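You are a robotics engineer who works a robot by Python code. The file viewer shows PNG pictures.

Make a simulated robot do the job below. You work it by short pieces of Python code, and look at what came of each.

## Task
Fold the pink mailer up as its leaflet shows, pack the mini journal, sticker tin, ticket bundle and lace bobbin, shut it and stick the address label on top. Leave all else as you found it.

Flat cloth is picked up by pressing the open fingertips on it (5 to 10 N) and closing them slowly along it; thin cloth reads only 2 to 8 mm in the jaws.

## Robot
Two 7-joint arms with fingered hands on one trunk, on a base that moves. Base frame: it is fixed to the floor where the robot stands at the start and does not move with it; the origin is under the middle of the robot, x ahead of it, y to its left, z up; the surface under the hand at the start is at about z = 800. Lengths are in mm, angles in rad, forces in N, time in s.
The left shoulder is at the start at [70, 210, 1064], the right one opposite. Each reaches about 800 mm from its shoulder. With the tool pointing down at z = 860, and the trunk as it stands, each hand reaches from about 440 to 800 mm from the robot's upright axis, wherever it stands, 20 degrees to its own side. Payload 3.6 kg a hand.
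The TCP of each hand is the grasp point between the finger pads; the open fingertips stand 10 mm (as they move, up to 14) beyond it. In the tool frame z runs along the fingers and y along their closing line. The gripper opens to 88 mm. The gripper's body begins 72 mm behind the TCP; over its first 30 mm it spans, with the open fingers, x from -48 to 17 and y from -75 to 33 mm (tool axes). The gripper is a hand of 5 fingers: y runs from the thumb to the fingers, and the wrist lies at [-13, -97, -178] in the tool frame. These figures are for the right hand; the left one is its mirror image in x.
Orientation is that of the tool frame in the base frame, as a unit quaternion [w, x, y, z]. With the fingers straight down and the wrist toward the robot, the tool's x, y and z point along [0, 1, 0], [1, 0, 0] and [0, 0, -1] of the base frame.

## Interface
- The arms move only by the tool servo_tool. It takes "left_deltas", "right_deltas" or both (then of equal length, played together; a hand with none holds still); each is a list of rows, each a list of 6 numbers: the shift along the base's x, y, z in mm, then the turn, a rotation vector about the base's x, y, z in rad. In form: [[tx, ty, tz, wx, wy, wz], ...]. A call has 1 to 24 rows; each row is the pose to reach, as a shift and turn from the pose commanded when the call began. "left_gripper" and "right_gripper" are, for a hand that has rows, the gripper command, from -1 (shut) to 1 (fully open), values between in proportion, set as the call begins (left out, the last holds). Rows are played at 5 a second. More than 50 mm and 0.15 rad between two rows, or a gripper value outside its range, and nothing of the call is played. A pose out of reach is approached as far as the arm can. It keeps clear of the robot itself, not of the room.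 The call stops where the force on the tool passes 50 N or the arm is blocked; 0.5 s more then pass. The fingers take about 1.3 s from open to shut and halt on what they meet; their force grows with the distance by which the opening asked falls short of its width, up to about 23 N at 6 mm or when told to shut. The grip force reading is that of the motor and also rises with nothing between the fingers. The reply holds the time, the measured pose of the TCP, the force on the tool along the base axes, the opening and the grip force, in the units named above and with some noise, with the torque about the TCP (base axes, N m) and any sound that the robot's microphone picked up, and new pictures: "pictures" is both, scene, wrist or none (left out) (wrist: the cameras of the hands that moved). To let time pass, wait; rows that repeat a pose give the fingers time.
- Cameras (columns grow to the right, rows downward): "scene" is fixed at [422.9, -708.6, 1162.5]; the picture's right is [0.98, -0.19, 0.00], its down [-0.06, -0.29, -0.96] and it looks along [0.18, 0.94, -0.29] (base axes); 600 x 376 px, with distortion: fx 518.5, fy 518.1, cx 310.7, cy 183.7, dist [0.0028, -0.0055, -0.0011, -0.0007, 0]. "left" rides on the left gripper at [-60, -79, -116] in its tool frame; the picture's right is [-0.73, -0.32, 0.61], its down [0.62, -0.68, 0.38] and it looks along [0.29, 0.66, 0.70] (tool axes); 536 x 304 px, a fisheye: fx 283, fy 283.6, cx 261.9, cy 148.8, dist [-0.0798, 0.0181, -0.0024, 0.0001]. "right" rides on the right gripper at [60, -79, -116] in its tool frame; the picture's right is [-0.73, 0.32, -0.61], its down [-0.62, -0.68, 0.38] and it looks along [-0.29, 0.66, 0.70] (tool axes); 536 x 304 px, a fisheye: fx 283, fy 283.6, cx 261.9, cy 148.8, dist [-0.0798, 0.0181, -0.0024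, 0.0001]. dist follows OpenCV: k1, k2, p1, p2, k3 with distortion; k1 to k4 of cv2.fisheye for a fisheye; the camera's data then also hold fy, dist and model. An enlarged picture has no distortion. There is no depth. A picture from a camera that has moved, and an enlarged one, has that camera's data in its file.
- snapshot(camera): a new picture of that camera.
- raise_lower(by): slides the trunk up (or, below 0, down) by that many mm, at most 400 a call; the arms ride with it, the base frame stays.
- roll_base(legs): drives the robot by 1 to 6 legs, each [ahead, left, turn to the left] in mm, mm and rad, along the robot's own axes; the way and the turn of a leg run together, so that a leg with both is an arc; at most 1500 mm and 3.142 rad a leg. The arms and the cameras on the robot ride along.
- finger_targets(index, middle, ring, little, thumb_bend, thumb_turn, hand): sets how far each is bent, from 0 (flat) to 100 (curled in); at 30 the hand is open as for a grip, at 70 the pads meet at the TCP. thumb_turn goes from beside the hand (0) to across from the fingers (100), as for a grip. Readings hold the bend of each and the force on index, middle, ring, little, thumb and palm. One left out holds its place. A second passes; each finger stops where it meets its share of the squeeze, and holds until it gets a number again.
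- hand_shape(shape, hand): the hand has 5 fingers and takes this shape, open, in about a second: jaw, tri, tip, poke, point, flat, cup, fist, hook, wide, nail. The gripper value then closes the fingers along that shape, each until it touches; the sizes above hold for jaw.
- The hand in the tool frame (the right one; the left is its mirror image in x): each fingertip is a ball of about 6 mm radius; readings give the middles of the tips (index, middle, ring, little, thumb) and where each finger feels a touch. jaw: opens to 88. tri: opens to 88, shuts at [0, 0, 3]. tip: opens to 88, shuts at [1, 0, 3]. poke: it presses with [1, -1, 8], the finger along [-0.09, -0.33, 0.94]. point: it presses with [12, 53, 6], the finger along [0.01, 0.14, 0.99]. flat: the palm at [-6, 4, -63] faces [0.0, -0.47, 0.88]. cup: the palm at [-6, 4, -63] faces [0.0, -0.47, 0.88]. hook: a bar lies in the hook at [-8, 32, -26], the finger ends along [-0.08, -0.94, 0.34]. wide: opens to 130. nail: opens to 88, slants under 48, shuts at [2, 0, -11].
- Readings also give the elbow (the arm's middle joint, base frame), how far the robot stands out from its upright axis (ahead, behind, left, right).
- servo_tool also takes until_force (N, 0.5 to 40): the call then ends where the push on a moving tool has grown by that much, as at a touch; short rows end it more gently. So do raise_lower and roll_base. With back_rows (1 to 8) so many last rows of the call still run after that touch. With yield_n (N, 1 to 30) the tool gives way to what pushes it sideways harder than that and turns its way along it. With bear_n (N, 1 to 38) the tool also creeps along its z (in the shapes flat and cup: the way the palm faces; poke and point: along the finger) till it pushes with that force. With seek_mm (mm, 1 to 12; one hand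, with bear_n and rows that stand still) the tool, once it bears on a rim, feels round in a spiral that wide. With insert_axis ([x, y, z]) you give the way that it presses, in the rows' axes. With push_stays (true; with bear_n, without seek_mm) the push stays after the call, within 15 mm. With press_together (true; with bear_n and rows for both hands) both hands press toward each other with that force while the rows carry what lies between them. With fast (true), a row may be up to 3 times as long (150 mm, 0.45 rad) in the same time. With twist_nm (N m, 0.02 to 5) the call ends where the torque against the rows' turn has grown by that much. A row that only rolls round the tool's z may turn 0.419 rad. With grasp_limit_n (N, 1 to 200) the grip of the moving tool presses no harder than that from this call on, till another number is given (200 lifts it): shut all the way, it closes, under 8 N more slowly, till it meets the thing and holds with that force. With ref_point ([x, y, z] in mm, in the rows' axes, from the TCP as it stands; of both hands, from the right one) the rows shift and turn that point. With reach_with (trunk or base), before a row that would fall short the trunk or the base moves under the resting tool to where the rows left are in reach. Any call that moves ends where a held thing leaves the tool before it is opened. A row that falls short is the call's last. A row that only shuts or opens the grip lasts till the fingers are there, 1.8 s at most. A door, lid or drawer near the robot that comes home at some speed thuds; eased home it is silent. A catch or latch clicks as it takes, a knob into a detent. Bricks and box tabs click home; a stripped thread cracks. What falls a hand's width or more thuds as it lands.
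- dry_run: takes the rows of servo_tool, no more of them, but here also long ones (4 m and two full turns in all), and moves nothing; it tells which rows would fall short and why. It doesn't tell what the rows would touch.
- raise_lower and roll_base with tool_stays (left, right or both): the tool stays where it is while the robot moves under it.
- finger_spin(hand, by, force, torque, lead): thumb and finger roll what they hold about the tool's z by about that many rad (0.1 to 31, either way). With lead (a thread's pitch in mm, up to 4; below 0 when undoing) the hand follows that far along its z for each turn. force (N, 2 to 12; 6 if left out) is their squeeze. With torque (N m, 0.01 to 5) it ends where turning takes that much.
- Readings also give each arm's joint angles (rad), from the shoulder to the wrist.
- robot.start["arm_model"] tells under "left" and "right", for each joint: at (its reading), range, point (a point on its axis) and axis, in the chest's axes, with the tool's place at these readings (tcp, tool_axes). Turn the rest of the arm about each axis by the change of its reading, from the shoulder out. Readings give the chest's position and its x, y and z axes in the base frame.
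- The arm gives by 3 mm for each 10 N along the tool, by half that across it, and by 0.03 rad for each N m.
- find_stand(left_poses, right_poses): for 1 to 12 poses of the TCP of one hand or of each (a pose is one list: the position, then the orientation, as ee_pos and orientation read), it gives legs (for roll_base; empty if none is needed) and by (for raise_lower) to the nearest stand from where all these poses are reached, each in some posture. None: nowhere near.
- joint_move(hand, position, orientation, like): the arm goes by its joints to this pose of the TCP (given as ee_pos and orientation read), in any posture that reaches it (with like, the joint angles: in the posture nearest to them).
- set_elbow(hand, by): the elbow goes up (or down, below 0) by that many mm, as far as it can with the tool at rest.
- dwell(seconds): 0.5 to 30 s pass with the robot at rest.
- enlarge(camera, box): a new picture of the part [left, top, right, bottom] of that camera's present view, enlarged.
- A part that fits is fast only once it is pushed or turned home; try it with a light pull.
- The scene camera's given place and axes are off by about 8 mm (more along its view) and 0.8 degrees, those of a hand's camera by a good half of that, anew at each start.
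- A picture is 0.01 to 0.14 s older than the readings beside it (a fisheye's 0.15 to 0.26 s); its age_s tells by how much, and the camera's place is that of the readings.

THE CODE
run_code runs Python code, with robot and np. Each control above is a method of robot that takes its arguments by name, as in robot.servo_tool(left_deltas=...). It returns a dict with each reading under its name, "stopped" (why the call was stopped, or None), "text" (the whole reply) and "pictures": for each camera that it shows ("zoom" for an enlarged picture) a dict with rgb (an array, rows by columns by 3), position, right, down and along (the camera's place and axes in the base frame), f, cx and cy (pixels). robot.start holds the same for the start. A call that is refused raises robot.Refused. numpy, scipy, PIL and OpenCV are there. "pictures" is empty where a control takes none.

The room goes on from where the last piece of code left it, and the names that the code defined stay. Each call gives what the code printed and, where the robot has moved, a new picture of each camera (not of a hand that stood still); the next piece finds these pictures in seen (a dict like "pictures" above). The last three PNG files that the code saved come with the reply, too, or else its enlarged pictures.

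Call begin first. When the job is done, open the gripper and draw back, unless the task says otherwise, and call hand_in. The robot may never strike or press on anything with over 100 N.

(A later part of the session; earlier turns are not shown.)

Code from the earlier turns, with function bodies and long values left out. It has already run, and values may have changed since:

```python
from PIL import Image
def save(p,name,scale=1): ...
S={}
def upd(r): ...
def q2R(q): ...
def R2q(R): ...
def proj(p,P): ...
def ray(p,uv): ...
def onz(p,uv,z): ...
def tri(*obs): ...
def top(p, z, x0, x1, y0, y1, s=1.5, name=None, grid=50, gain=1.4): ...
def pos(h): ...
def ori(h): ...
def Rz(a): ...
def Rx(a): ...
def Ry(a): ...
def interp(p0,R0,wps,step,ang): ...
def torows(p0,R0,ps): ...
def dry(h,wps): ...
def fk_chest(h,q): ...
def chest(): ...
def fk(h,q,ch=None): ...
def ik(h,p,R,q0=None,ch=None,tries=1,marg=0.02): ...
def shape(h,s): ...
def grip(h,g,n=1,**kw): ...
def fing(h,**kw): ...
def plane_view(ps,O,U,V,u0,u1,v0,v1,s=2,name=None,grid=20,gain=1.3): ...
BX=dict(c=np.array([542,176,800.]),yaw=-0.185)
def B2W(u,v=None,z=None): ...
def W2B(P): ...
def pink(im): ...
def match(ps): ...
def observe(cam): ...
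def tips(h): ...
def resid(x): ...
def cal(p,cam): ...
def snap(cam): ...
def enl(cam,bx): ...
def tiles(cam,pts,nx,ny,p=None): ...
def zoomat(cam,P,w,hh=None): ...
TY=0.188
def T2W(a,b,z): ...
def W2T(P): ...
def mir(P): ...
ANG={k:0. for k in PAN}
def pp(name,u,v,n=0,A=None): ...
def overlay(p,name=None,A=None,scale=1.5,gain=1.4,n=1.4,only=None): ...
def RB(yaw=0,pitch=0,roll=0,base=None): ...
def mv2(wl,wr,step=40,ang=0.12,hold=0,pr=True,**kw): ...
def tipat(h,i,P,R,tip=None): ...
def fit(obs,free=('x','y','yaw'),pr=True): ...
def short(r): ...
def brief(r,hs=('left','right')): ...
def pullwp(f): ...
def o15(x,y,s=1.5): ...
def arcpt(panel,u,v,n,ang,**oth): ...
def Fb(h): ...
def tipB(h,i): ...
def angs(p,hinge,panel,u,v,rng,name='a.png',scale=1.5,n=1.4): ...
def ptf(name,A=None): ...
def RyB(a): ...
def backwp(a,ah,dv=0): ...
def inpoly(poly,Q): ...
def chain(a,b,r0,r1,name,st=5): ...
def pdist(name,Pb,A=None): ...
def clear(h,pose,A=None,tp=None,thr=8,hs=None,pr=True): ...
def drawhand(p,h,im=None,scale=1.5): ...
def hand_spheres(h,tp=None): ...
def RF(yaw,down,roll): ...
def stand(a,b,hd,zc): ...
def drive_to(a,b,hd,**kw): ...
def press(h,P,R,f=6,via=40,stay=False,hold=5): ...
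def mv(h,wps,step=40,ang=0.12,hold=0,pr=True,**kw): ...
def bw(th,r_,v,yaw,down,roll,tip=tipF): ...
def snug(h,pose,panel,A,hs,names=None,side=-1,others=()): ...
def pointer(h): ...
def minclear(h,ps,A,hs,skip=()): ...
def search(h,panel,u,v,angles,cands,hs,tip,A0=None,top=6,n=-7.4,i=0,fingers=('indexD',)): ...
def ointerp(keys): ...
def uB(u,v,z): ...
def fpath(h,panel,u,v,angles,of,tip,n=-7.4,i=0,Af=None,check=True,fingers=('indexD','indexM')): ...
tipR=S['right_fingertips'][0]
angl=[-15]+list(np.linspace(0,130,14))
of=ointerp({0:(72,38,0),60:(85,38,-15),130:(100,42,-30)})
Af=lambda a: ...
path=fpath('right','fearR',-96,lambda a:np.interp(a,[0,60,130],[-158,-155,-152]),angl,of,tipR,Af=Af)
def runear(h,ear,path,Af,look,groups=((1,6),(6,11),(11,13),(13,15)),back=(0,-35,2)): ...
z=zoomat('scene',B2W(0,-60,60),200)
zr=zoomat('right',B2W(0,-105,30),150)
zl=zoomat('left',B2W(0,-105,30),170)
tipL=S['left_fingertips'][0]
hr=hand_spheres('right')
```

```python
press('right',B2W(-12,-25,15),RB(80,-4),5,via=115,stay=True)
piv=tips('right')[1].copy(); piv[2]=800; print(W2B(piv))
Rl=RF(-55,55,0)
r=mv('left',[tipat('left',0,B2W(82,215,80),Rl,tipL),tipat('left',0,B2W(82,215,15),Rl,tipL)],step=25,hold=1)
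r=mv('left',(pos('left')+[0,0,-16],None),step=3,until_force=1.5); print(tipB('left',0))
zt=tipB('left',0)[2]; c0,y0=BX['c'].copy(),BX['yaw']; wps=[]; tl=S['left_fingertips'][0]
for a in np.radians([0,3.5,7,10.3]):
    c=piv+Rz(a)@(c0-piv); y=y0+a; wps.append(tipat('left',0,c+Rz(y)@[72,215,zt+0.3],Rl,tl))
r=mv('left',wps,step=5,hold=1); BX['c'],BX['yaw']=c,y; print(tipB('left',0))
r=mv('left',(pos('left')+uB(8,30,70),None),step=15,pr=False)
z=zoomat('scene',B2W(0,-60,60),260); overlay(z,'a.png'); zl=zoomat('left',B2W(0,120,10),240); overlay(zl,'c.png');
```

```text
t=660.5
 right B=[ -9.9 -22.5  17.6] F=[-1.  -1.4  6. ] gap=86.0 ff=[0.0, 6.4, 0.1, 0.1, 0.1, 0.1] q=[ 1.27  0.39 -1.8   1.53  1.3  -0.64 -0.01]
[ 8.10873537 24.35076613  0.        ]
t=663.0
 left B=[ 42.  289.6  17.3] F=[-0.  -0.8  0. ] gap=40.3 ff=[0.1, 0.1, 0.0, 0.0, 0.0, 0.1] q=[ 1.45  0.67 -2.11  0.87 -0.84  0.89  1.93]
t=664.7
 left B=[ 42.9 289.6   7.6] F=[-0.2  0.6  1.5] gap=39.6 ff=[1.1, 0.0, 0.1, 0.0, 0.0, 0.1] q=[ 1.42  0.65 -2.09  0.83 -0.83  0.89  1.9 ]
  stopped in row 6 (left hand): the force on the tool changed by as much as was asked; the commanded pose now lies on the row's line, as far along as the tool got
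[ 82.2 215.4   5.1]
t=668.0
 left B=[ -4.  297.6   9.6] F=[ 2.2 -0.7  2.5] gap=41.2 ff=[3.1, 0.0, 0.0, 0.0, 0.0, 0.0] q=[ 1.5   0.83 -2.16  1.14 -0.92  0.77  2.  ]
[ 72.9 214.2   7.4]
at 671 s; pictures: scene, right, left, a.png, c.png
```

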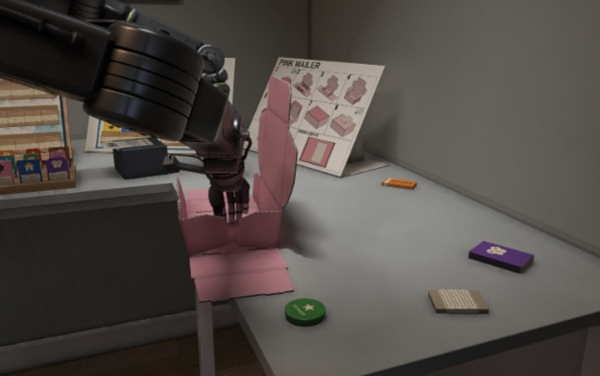

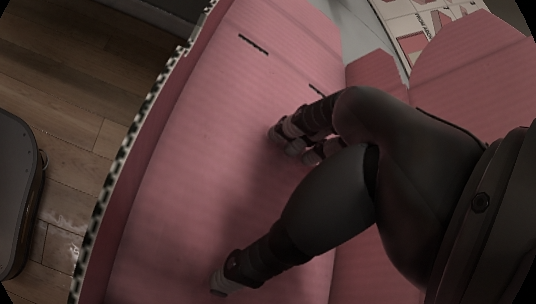

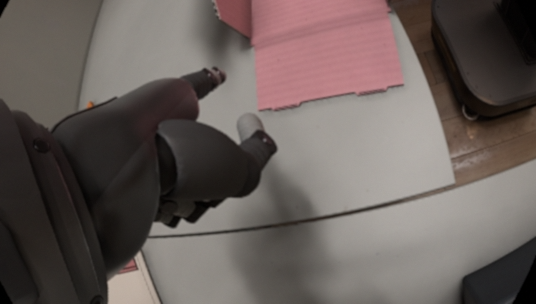

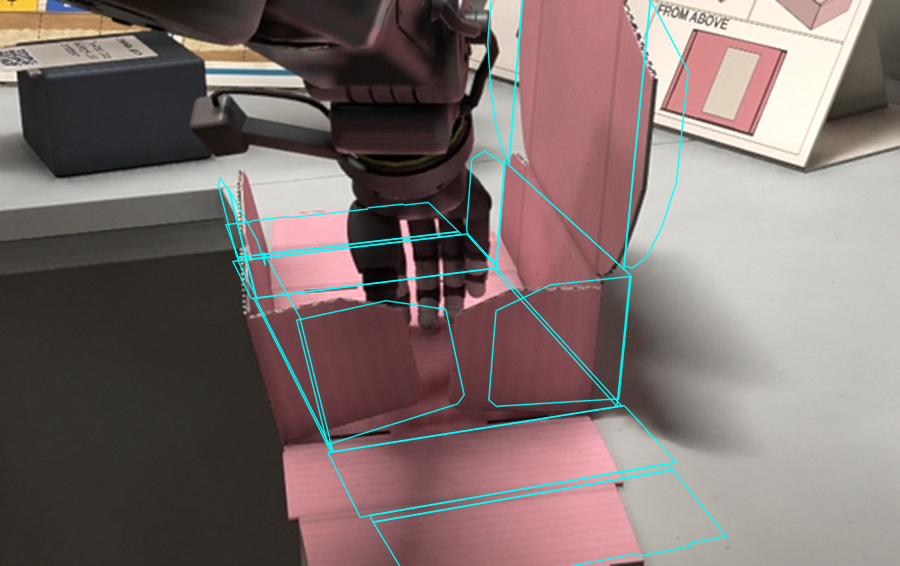

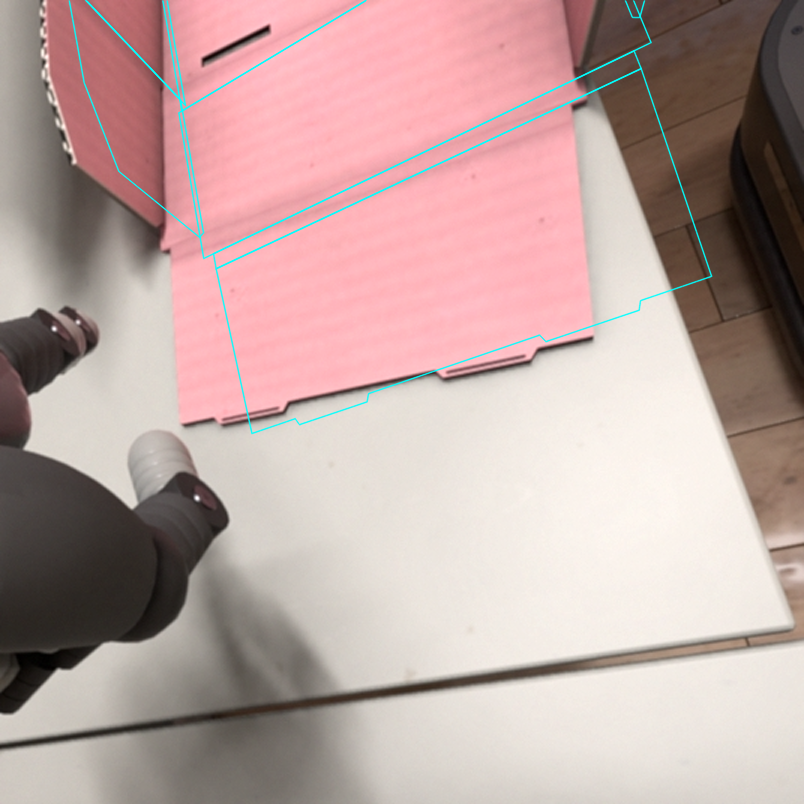

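```python
BX['c'],BX['yaw']=c0.copy(),y0
fit([(zl,'innerL',66,250.5,1.4,o15(181,423)),(zl,'innerL',-66,250.5,1.4,o15(593,337)),(zl,'base',37.5,101.7,1.4,o15(236,46)),(z,'sideR',72.7,-177,1.4,o15(622,484)),(z,'sideR',-72.7,-177,1.4,o15(288,518))])
r=mv('right',(pos('right')+[0,0,20],None),step=10,pr=False)
r=mv('left',[tipat('left',0,B2W(82,215,60),Rl,tipL),tipat('left',0,B2W(82,215,15),Rl,tipL)],step=25,hold=1,pr=False)
r=mv('left',(pos('left')+[0,0,-16],None),step=3,until_force=1.5,pr=False); print(tipB('left',0))
zt=tipB('left',0)[2]; c0,y0=BX['c'].copy(),BX['yaw']; wps=[]; tl=S['left_fingertips'][0]; piv=B2W(20,-70,0)
for a in np.linspace(0,TY-y0,4):
    c=piv+Rz(a)@(c0-piv); y=y0+a; wps.append(tipat('left',0,c+Rz(y)@[72,215,zt],Rl,tl))
r=mv('left',wps,step=5,hold=1,bear_n=1.5); BX['c'],BX['yaw']=c,y; print(tipB('left',0))
r=mv('left',(pos('left')+uB(8,30,70),None),step=15,pr=False)
z=zoomat('scene',B2W(0,-60,60),260); overlay(z,'a.png'); zl=zoomat('left',B2W(0,120,10),240); overlay(zl,'c.png');
```

```text
box T [ 49.3 169.2   0. ] yaw-TY -6.9 deg {} res [0.6 1.1 0.6 1.1 0.3]
[ 82.2 210.5   6.5]
t=678.3
 left B=[  1.2 301.2   6.5] F=[-0.8  0.1  0.9] gap=41.5 ff=[1.2, 0.0, 0.0, 0.0, 0.0, 0.1] q=[ 1.51  0.87 -2.16  1.21 -0.97  0.75  2.04]
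[ 71.2 218.8   4.1]
at 680 s; pictures: scene, right, left, a.png, c.png
```

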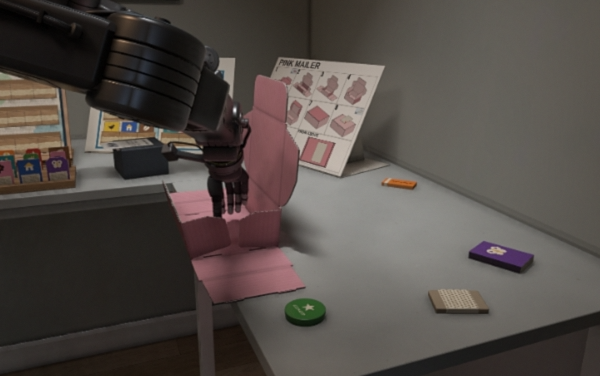

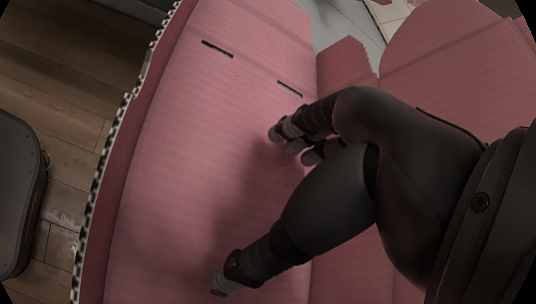

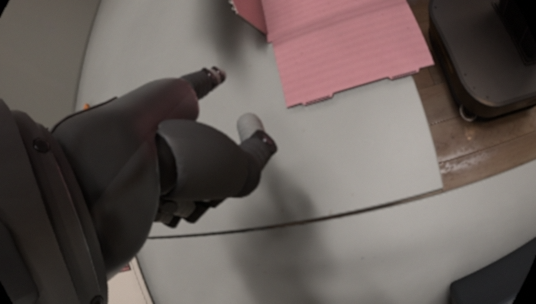

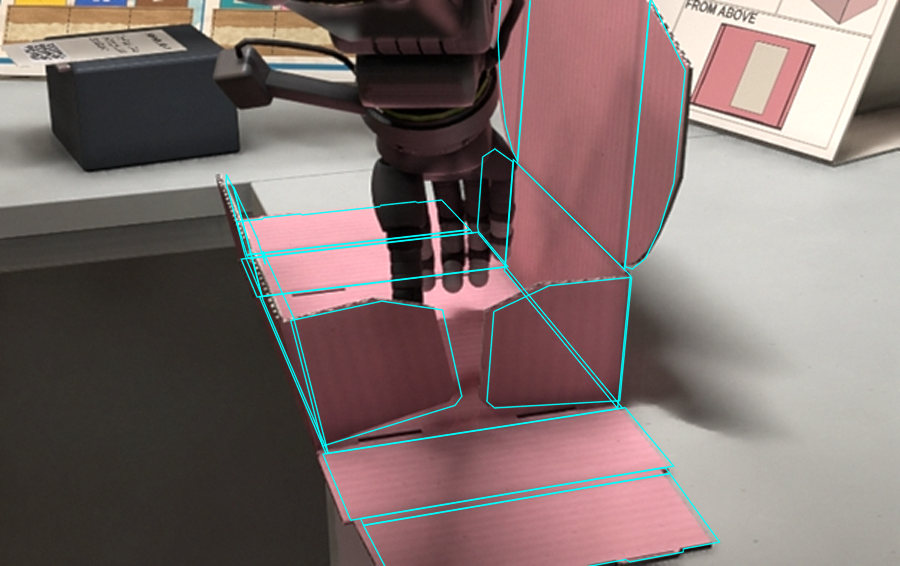

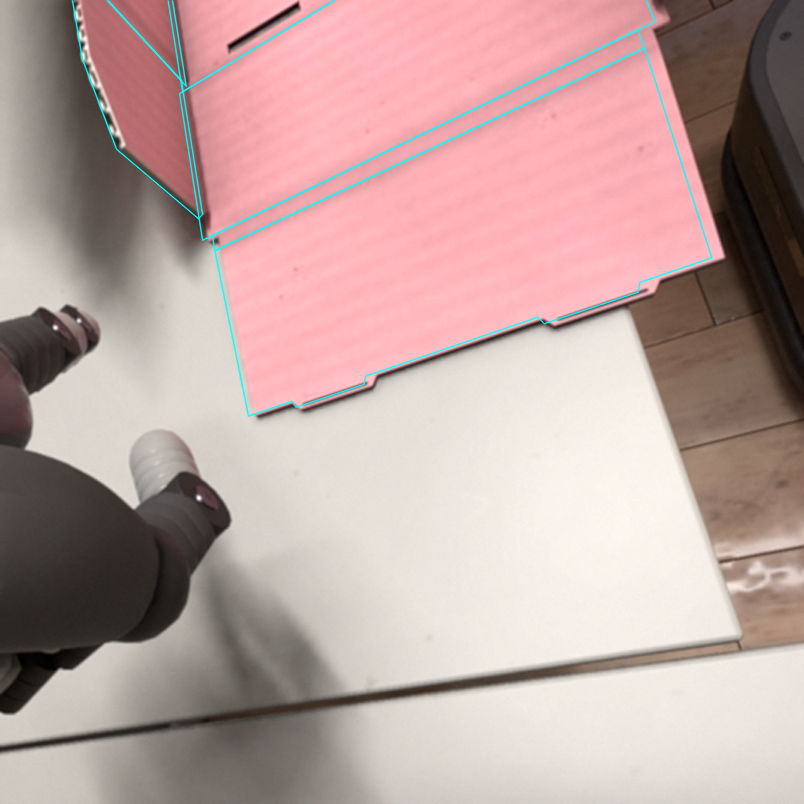

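```python
fit([(zl,'innerL',66,250.5,1.4,o15(251,415)),(zl,'innerL',-66,250.5,1.4,o15(725,257)),(zl,'base',37.5,101.7,1.4,o15(264,25)),(z,'base',-37.5,-101.7,1.4,o15(390,436)),(z,'base',-37.5,101.7,1.4,o15(318,292)),(z,'sideR',-72.7,-177,1.4,o15(343,521)),(z,'innerR',66,-250.5,1.4,o15(716,541))])
r=drive_to(-415,130,-6,tool_stays='both')
r=upd(robot.raise_lower(by=1180-S['chest position'][2],tool_stays='both'))
press('right',B2W(0,-18,11),RB(85,1.0),12,via=25,stay=True)
def mirr(of): return lambda a:(lambda o:(-o[0],o[1],-o[2]))(of(a))
of=mirr(ointerp({0:(96,38,45),60:(88,38,25),130:(75,38,10)}))
Af=lambda a:{'back':np.interp(a,[0,30,80,130],[85,89,88,82])}
path=fpath('left','bearL',96,lambda a:np.interp(a,[0,60,130],[158,155,152]),angl,of,tipL,Af=Af)
print(S['left_joint angles'],ik('left',*path[0]),ik('left',*path[-1]))
```

```text
box T [ 38.3 167.7   0. ] yaw-TY -0.0 deg {} res [1.1 0.8 1.3 0.4 0.6 0.6 1.2]
robot [-413.  130.] -5.8 chest z 1199.7 None
t=688.0
 right B=[  0.9 -17.7  11.7] F=[-0.6 -2.6 12.1] gap=86.3 ff=[0.0, 9.7, 0.0, 0.1, 2.4, 0.0] q=[ 1.22  0.37 -1.72  1.55  1.57 -0.68 -0.53]
min clear [(-15, (4.8, 'bearL/indexP')), (0, (8.2, 'bearL/indexP')), (10, (10.3, 'bearL/indexP'))] ik [np.float64(0.0), np.float64(0.0), np.float64(0.0)]
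[1.81, 1.264, -2.215, 1.56, -1.182, 0.915, 2.21] (np.float64(0.0), array([ 1.32,  0.78, -1.99,  0.81, -0.54,  1.34,  1.97])) (np.float64(0.0), array([ 1.38,  1.13, -1.97,  1.73, -1.07,  0.57,  2.26]))
at 688 s; pictures: scene, right
```

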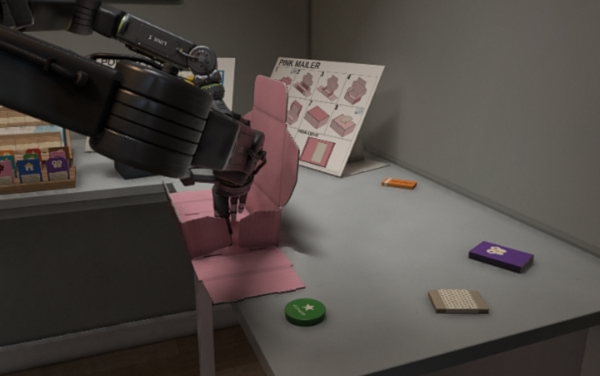

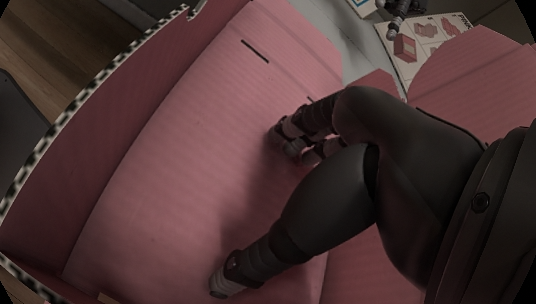

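```python
r=mv('left',[(path[0][0]+uB(-5,35,45),path[0][1]),(path[0][0]+uB(0,28,0),path[0][1]),path[0]],step=20,hold=1); print(W2T(S['left_elbow']))
overlay(zoomat('left',B2W(60,130,30),220),'b.png')
runear('left','bearL',path,Af,(40,110,30))
```

```text
t=690.9
 left B=[ 60.8 232.3  12.7] F=[ 0.4  0.6 -0.9] gap=43.0 ff=[0.0, 0.1, 0.0, 0.1, 0.1, 0.0] q=[ 1.36  0.81 -2.03  0.88 -0.53  1.31  1.98]
[-78.4994635  512.50139925 314.8       ]
40.0 [-0.2  0.9  0.7] [0.9, 0.0, 0.1, 0.0, 0.0, 0.1] [-12.0, 81.4, -20.8] [ 43.1 148.5  24.7]
90.0 [0.5 1.  0.6] [0.7, 0.1, 0.1, 0.1, 0.0, 0.1] [-9.6, 82.1, -22.0] [ 24.4 112.3  30. ]
110.0 [-1.   0.7  0.3] [0.7, 0.1, 0.1, 0.0, 0.1, 0.0] [-12.5, 82.2, -22.8] [24.6 93.8 30.7]
130.0 [-1.2  0.3 -0.1] [1.1, 0.0, 0.1, 0.0, 0.1, 0.0] [-6.7, 80.8, -21.1] [37.1 80.4 31.8]
at 700 s; pictures: scene, right, left, b.png, a.png
```

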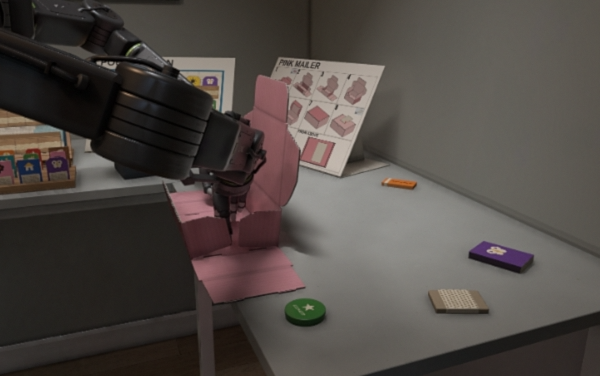

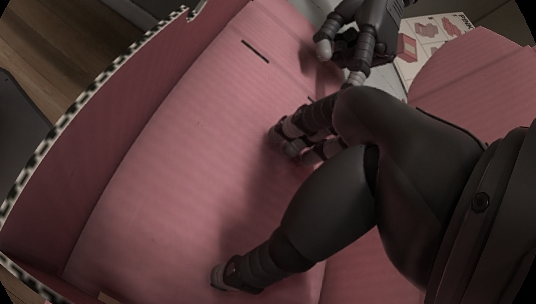

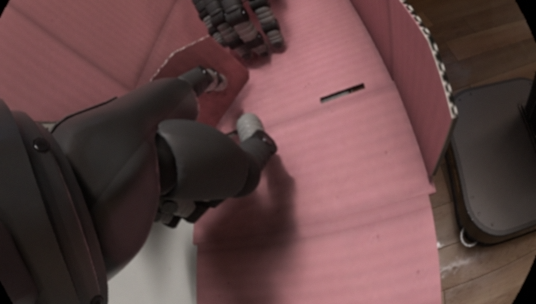

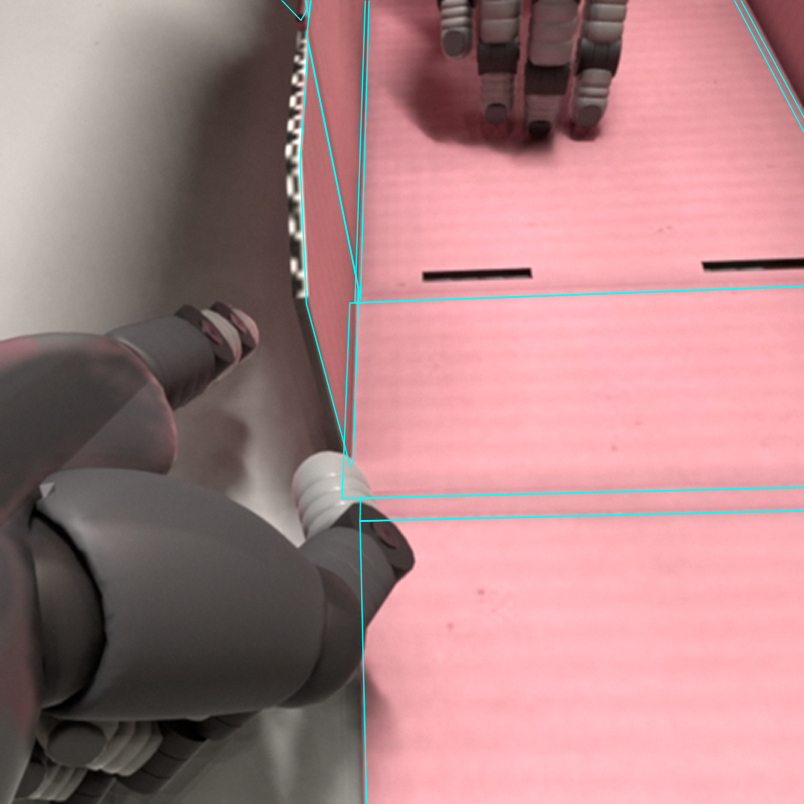

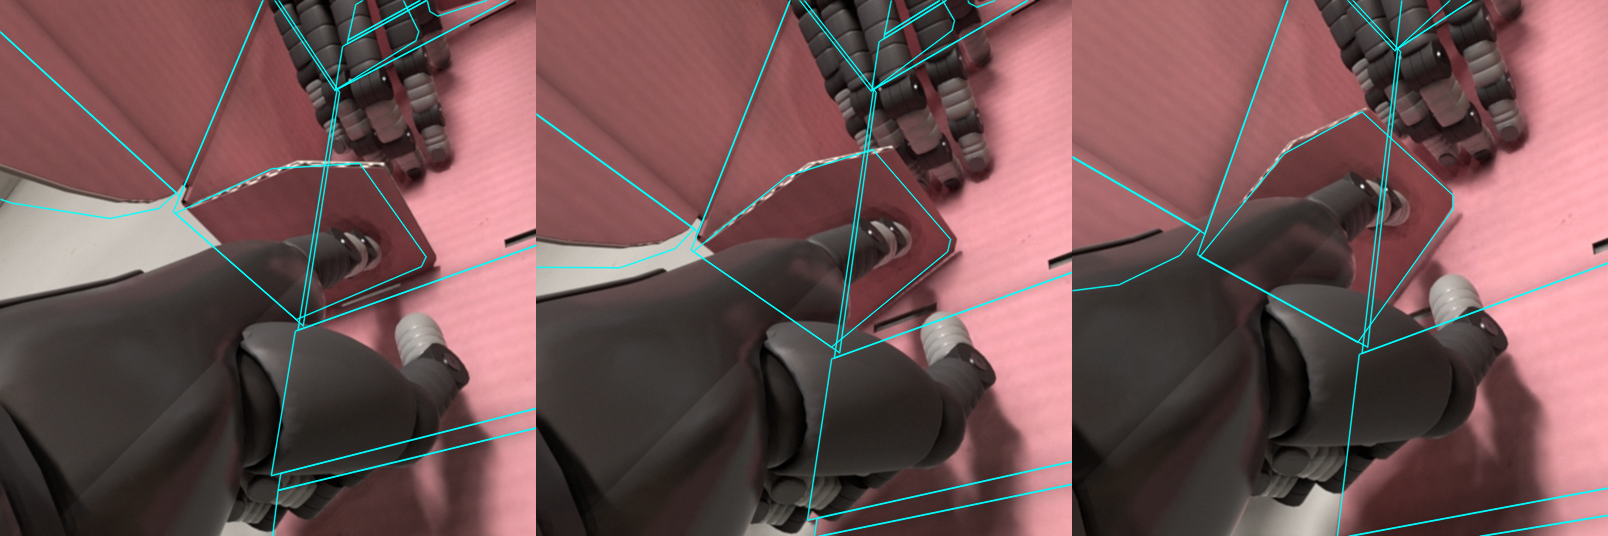

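```python
r=mv('left',[(pos('left')+uB(-6,35,2),None),(pos('left')+uB(-20,110,40),None)],step=8,hold=1,pr=False)
ANG.update(bearL=90,back=84)
overlay(zoomat('left',B2W(30,110,30),200),'c.png')
of=mirr(ointerp({0:(72,38,0),60:(85,38,-15),130:(100,42,-30)}))
Af=lambda a:{'front':np.interp(a,[0,40,80,130],[82,88,86,79])}
path=fpath('left','fearL',-96,lambda a:np.interp(a,[0,60,130],[158,155,152]),angl,of,tipL,Af=Af)
print(ik('left',*path[0]),ik('left',*path[-1]))
r=mv('left',[(path[0][0]+uB(0,55,45),path[0][1]),(path[0][0]+uB(0,30,0),path[0][1]),path[0]],step=20,hold=1); print(W2T(S['left_elbow']))
overlay(zoomat('left',B2W(-60,130,30),220),'b.png')
runear('left','fearL',path,Af,(-40,110,30))
```

```text
min clear [(-15, (1.8, 'fearL/indexP')), (0, (5.1, 'fearL/indexP')), (10, (7.5, 'fearL/indexP'))] ik [np.float64(0.0), np.float64(0.0), np.float64(0.0)]
(np.float64(0.0), array([ 0.23,  1.6 , -0.99,  2.11, -1.25,  0.43,  2.05])) (np.float64(0.0), array([ 1.3 ,  1.15, -1.79,  1.84, -1.23,  0.73,  1.43]))
t=710.5
 left B=[-111.3  236.7    1.2] F=[-0.5 -0.1  0.1] gap=39.8 ff=[0.0, 0.1, 0.0, 0.1, 0.1, 0.0] q=[ 1.4   1.61 -2.12  2.12 -1.3   0.48  2.09]
[-281.5207533   639.07519547  351.5       ]
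40.0 [-0.5  0.6 -0.4] [0.9, 0.1, 0.0, 0.0, 0.0, 0.0] [-9.5, 81.6, -22.1] [-43.8 148.2  24.2]
90.0 [-0.1  1.6  0. ] [1.0, 0.1, 0.0, 0.0, 0.1, 0.0] [-11.3, 80.6, -20.9] [-27.2 114.   28.8]
110.0 [0.6 0.8 0.2] [0.7, 0.0, 0.0, 0.0, 0.0, 0.1] [-10.7, 80.0, -19.2] [-26.7  95.5  30.6]
130.0 [ 0.3  1.2 -0.1] [0.9, 0.0, 0.0, 0.0, 0.1, 0.1] [-7.2, 80.2, -20.0] [-31.7  81.6  33.3]
at 722 s; pictures: scene, left, c.png, b.png, a.png
```

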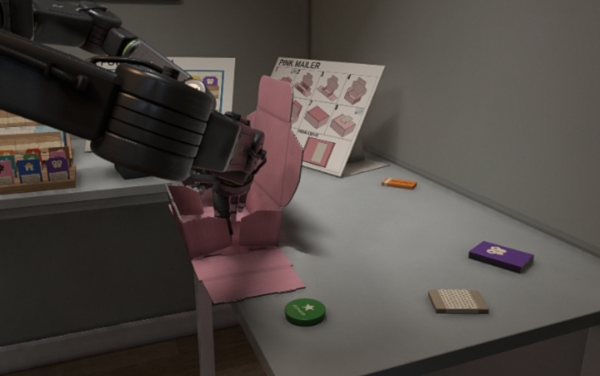

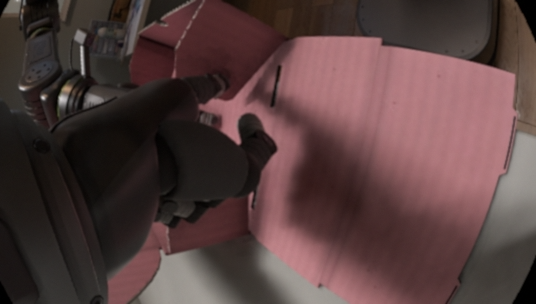

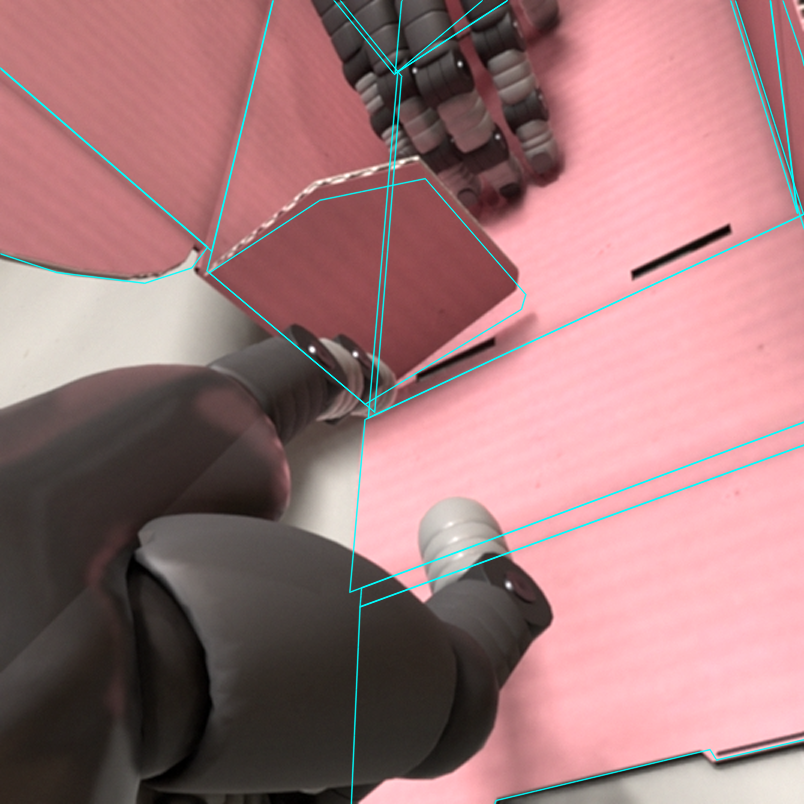

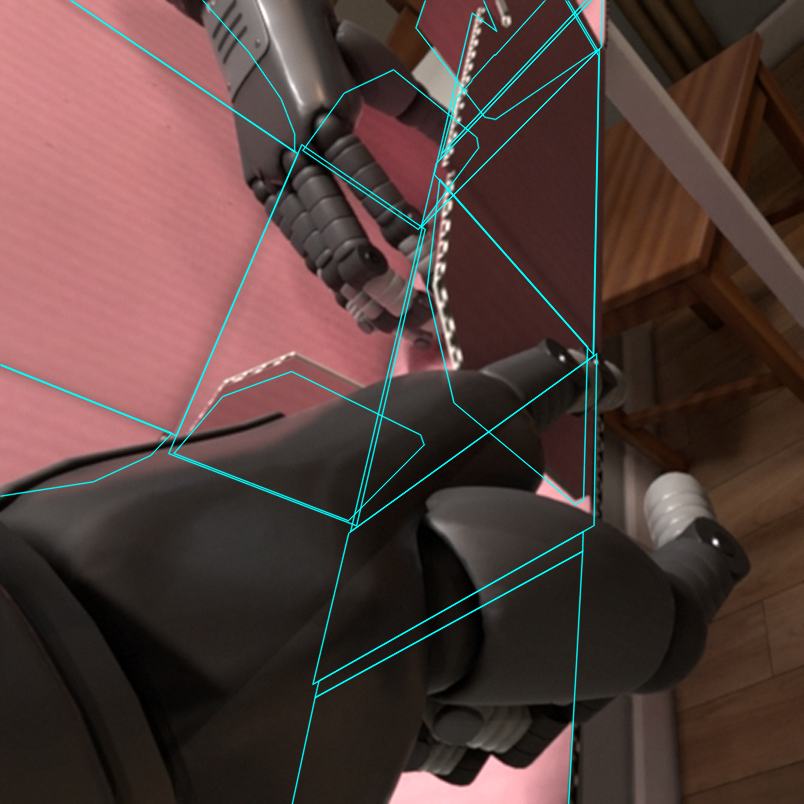

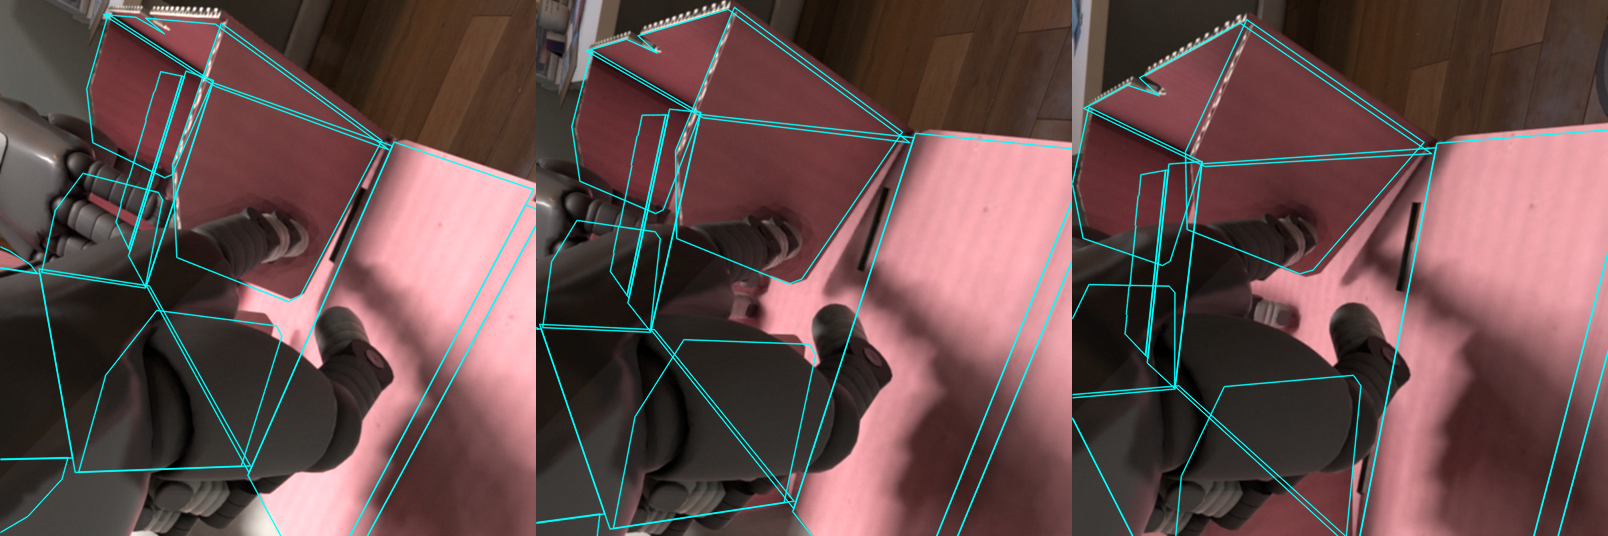

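```python
r=mv('left',[(pos('left')+uB(8,35,2),None),(pos('left')+uB(0,100,60),None)],step=8,hold=1,pr=False)
r=mv('left',(B2W(-20,230,190),RB(-55,0)),pr=False); print(W2T(S['left_elbow']))
ANG.update(fearL=90,front=80,bearL=93,back=83)
z=zoomat('scene',B2W(0,-30,60),220); overlay(z,'a.png'); zl=zoomat('left',B2W(0,105,30),170); overlay(zl,'c.png');
```

```text
[-275.84595603  636.26509298  372.2       ]
at 731 s; pictures: scene, left, a.png, c.png
```

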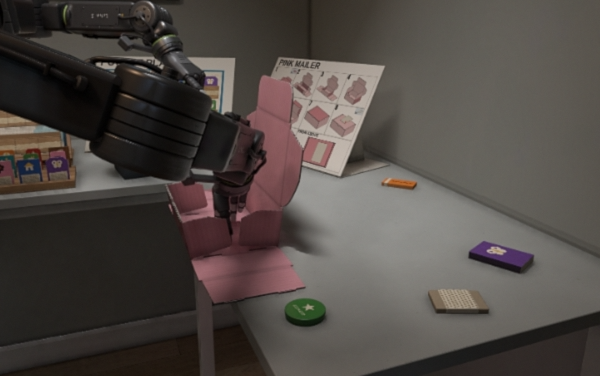

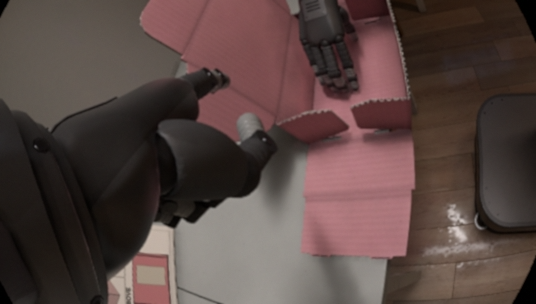

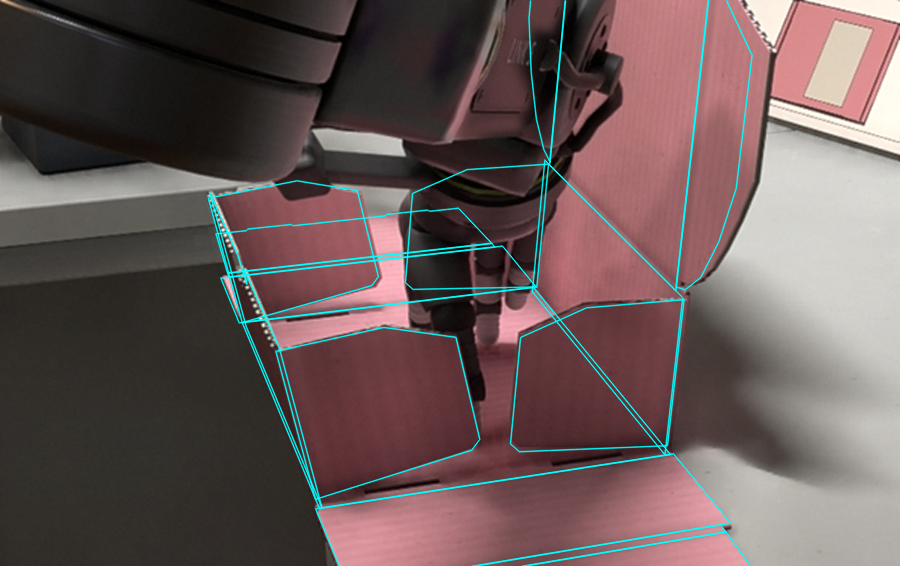

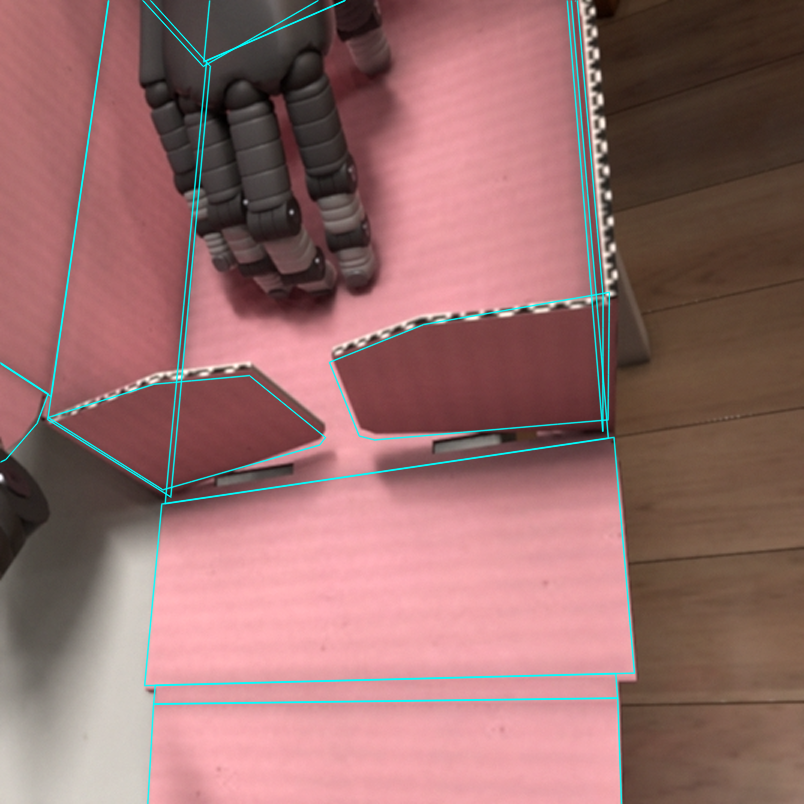

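```python
ANG.update(fearL=92,front=79,bearL=96,back=83)
for ear,u0,o in(('fearL',-36,(-85,8,0)),('bearL',36,(-85,8,0))):
    e=pp(ear,np.sign(u0)*135.5,143,0); print(ear,e)
    R=RF(*o); top_=tipat('left',0,B2W(u0,e[1]-8,100),R,tipL); low=tipat('left',0,B2W(u0,e[1]-8,69),R,tipL)
    print(ik('left',*low)[0],end=' '); clear('left',low,thr=10)
    r=mv('left',[(top_[0]+uB(0,25,25),R),top_,(top_[0]+[0,0,-15],R)],step=20,pr=False)
    r=mv('left',low,step=3,hold=2,pr=False); print(tipB('left',0),Fb('left'),S['left_finger forces'])
    overlay(zoomat('scene',B2W(0,-30,60),220),'a.png' if u0<0 else 'b.png')
    r=mv('left',[(top_[0]+[0,0,-10],R),(top_[0]+uB(0,25,25),R)],step=6,pr=False)
ANG.update(front=88,back=90)
z=zoomat('scene',B2W(0,-30,60),220); overlay(z,'c.png');
```

```text
fearL [-46.2708278  103.67381913  71.66679005]
0.0 {'fearL/indexD': -5.1, 'fearL/indexM': 0.4}
[-36.1  95.6  71.8] [2.6 0.3 4.2] [4.8, 0.1, 0.1, 0.0, 0.0, 0.0]
bearL [ 41.61387441 101.0279184   69.72712869]
0.0 {'bearL/indexD': -5.7, 'bearL/indexM': 0.5}
[37.8 92.2 68.3] [-0.5 -0.8  2.2] [2.4, 0.0, 0.1, 0.1, 0.1, 0.0]
at 749 s; pictures: scene, left, a.png, b.png, c.png
```

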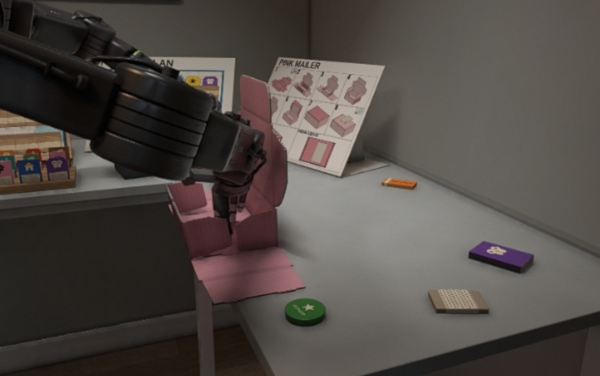

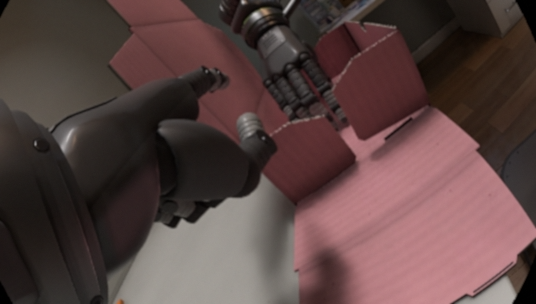

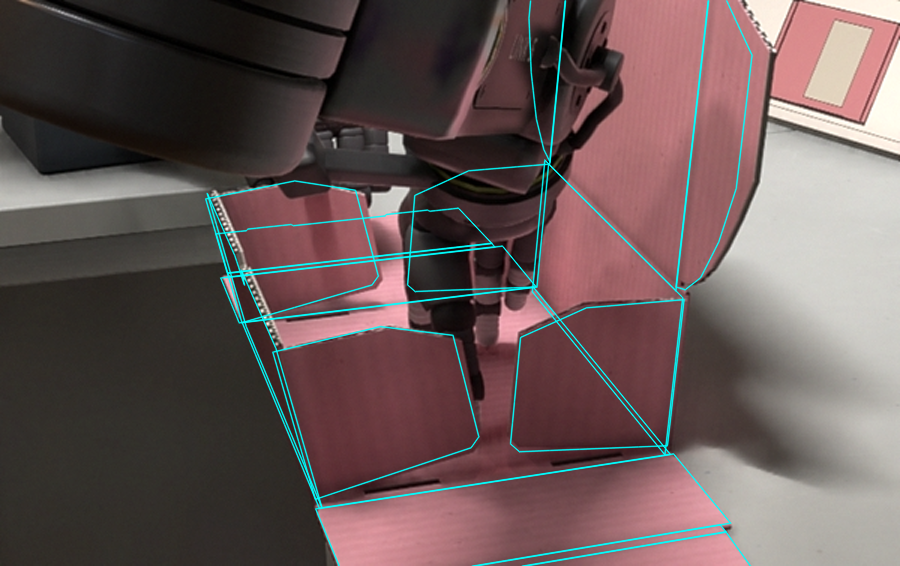

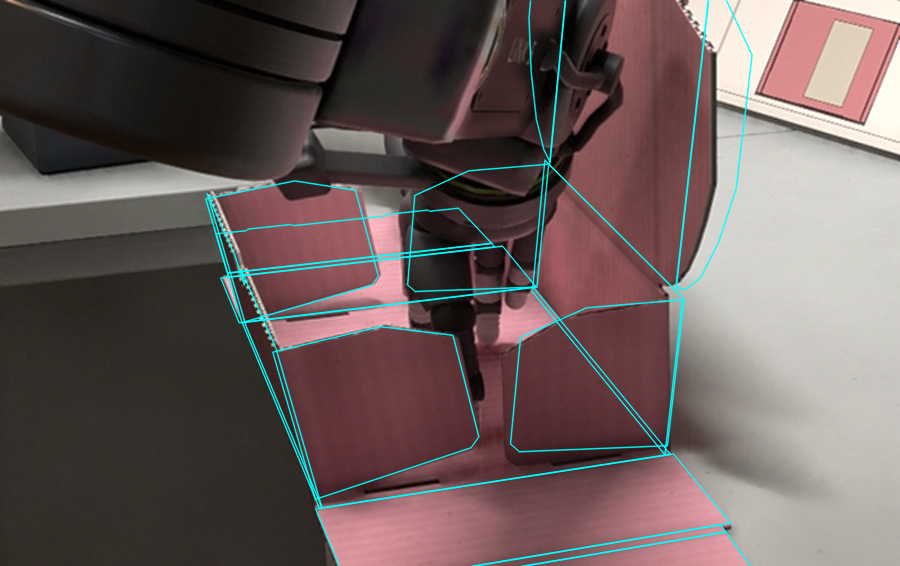

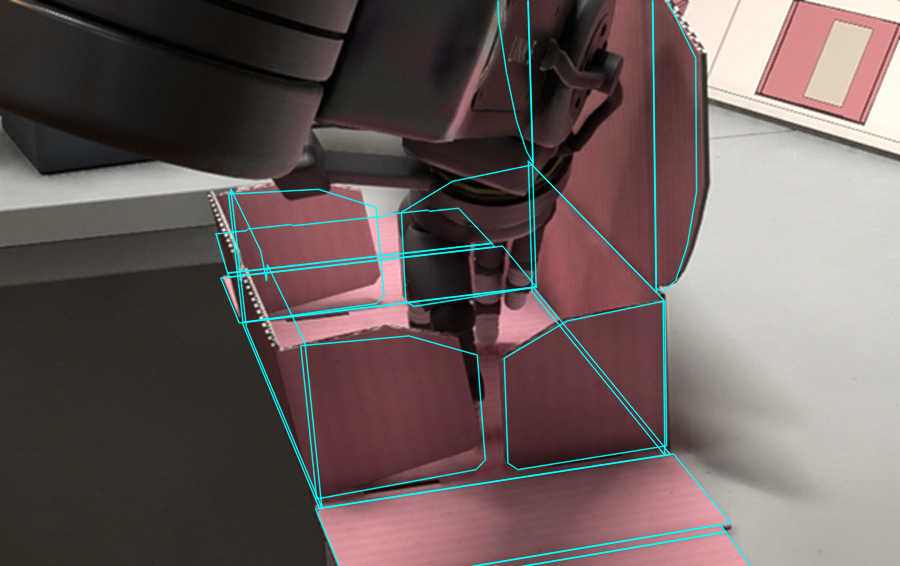

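```python
ANG.update(front=80,back=89.5)
of=lambda a:(-65,30,0)
path=fpath('left','front',-127,88,[68,80,86,92,95],of,tipL)
r=mv('left',[(pos('left')+uB(-100,30,0),None),(path[0][0]+uB(0,20,50),path[0][1]),path[0]],step=20,pr=False); print(W2T(S['left_elbow']))
r=mv('left',path[1:],step=4,hold=2,pr=False); print(tipB('left',0),Fb('left'),S['left_finger forces'])
ANG['front']=92; overlay(zoomat('scene',B2W(0,-30,60),220),'a.png')
r=mv('left',[path[0],(path[0][0]+uB(0,50,50),path[0][1])],step=6,pr=False)
ANG['front']=88; z=zoomat('scene',B2W(0,-30,60),220); overlay(z,'c.png');
```

```text
min clear [(68, (2.7, 'fearL/indexM')), (80, (4.9, 'fearL/indexM')), (86, (5.8, 'fearL/indexM'))] ik [np.float64(0.0), np.float64(0.0), np.float64(0.0)]
[-265.94308112  636.41697621  348.2       ]
[-75.9  89.4  54.8] [-2.6 -1.2 -0.1] [3.2, 0.0, 0.1, 0.0, 0.0, 0.1]
at 764 s; pictures: scene, left, a.png, c.png
```

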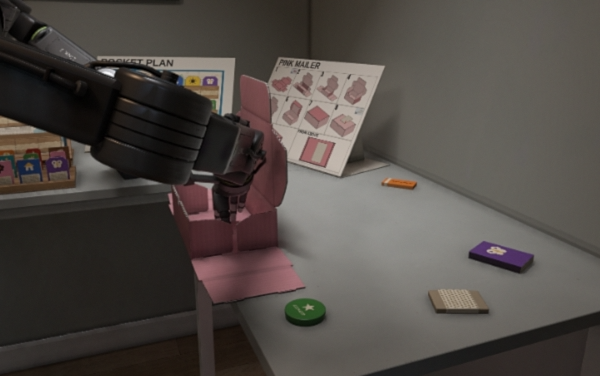

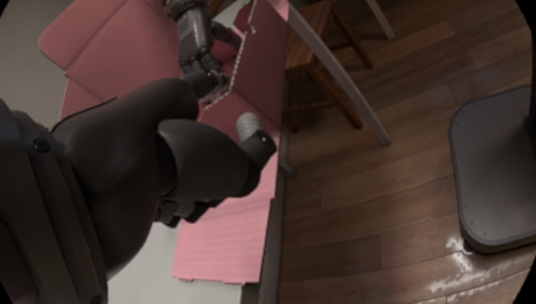

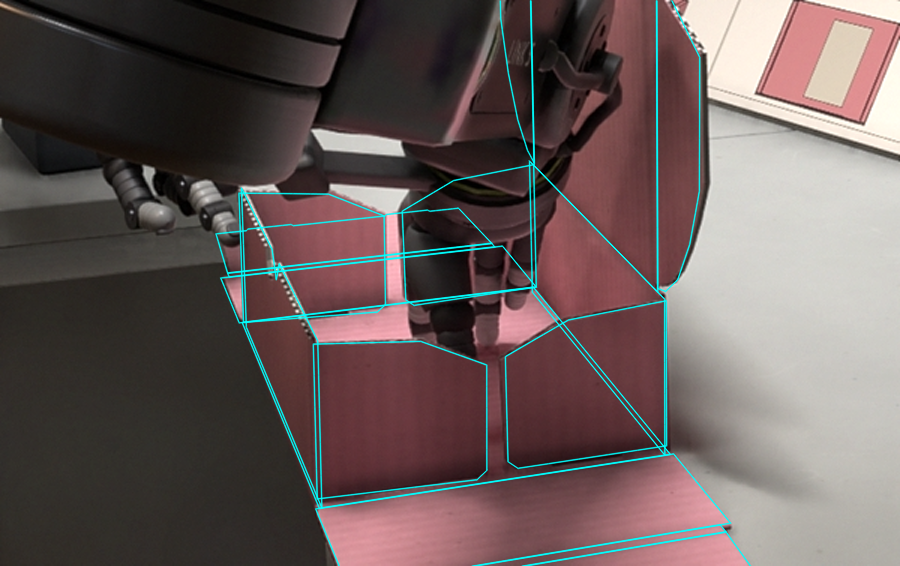

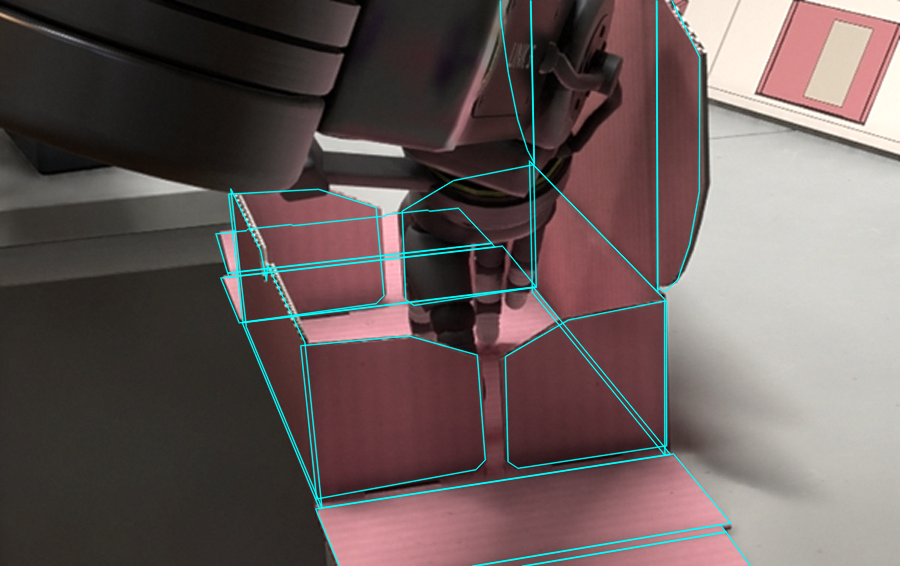

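```python
ANG.update(front=89.3,back=89.5)
def hookshape(h):
    shape(h,'nail'); grip(h,-0.1,2)
    for i in range(4): fing(h,index=0,middle=0,ring=0,little=0)
    print(S[h+'_fingertips'])
r=mv('left',(B2W(-70,270,110),RB(-80,15)),step=25,pr=False); print(W2T(S['left_elbow']))
hookshape('left'); thL=S['left_fingertips'][4]
Rl=RB(-82,15); hl=hand_spheres('left')
sideA=[-1,5,12,20,30,40,50,60,70,80,86,90]
pathL=[]
for a in sideA:
    A=dict(ANG,sideL=a); ps=tipat('left',4,B2W(pp('innerL',-54,242,-7.5,A)),Rl,thL); pathL.append(ps)
    print(a,minclear('left',ps,A,hl,[('innerL','thumb'),('table','thumb')]),end=' ')
print([ik('left',*pathL[k])[0] for k in(0,5,-1)])
r=mv('left',[(pathL[0][0]+uB(0,30,50),Rl),(pathL[0][0]+uB(0,30,-1),Rl)],step=15,hold=1); print(tipB('left',4),W2T(S['left_elbow']))
overlay(zoomat('left',tips('left')[4],200),'a.png');
```

```text
[-304.7653066   641.56331558  368.3       ]
[[-10.3, 80.5, -20.4], [8.9, 57.8, -5.4], [24.9, 49.0, -6.7], [36.9, 32.8, -16.3], [-0.8, -25.7, -10.3]]
-1 (-0.2, 'sideL/ringD') 5 (6.9, 'sideL/ringD') 12 (14.9, 'sideL/ringD') 20 (21.6, 'innerL/littleD') 30 (25, '') 40 (25, '') 50 (25, '') 60 (25, '') 70 (25, '') 80 (25, '') 86 (25, '') 90 (25, '') [np.float64(0.0), np.float64(0.0), np.float64(0.0)]
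t=779.3
 left B=[-49.3 244.3 -15. ] F=[ 0.  -0.3  0.4] gap=92.8 ff=[0.0, 0.1, 0.0, 0.1, 0.0, 0.0] q=[ 1.06  1.42 -1.79  1.7  -0.48  0.73  1.21]
[-54.  271.4 -11.8] [-229.4723563   624.79603687  323.6       ]
at 779 s; pictures: scene, left, a.png
```

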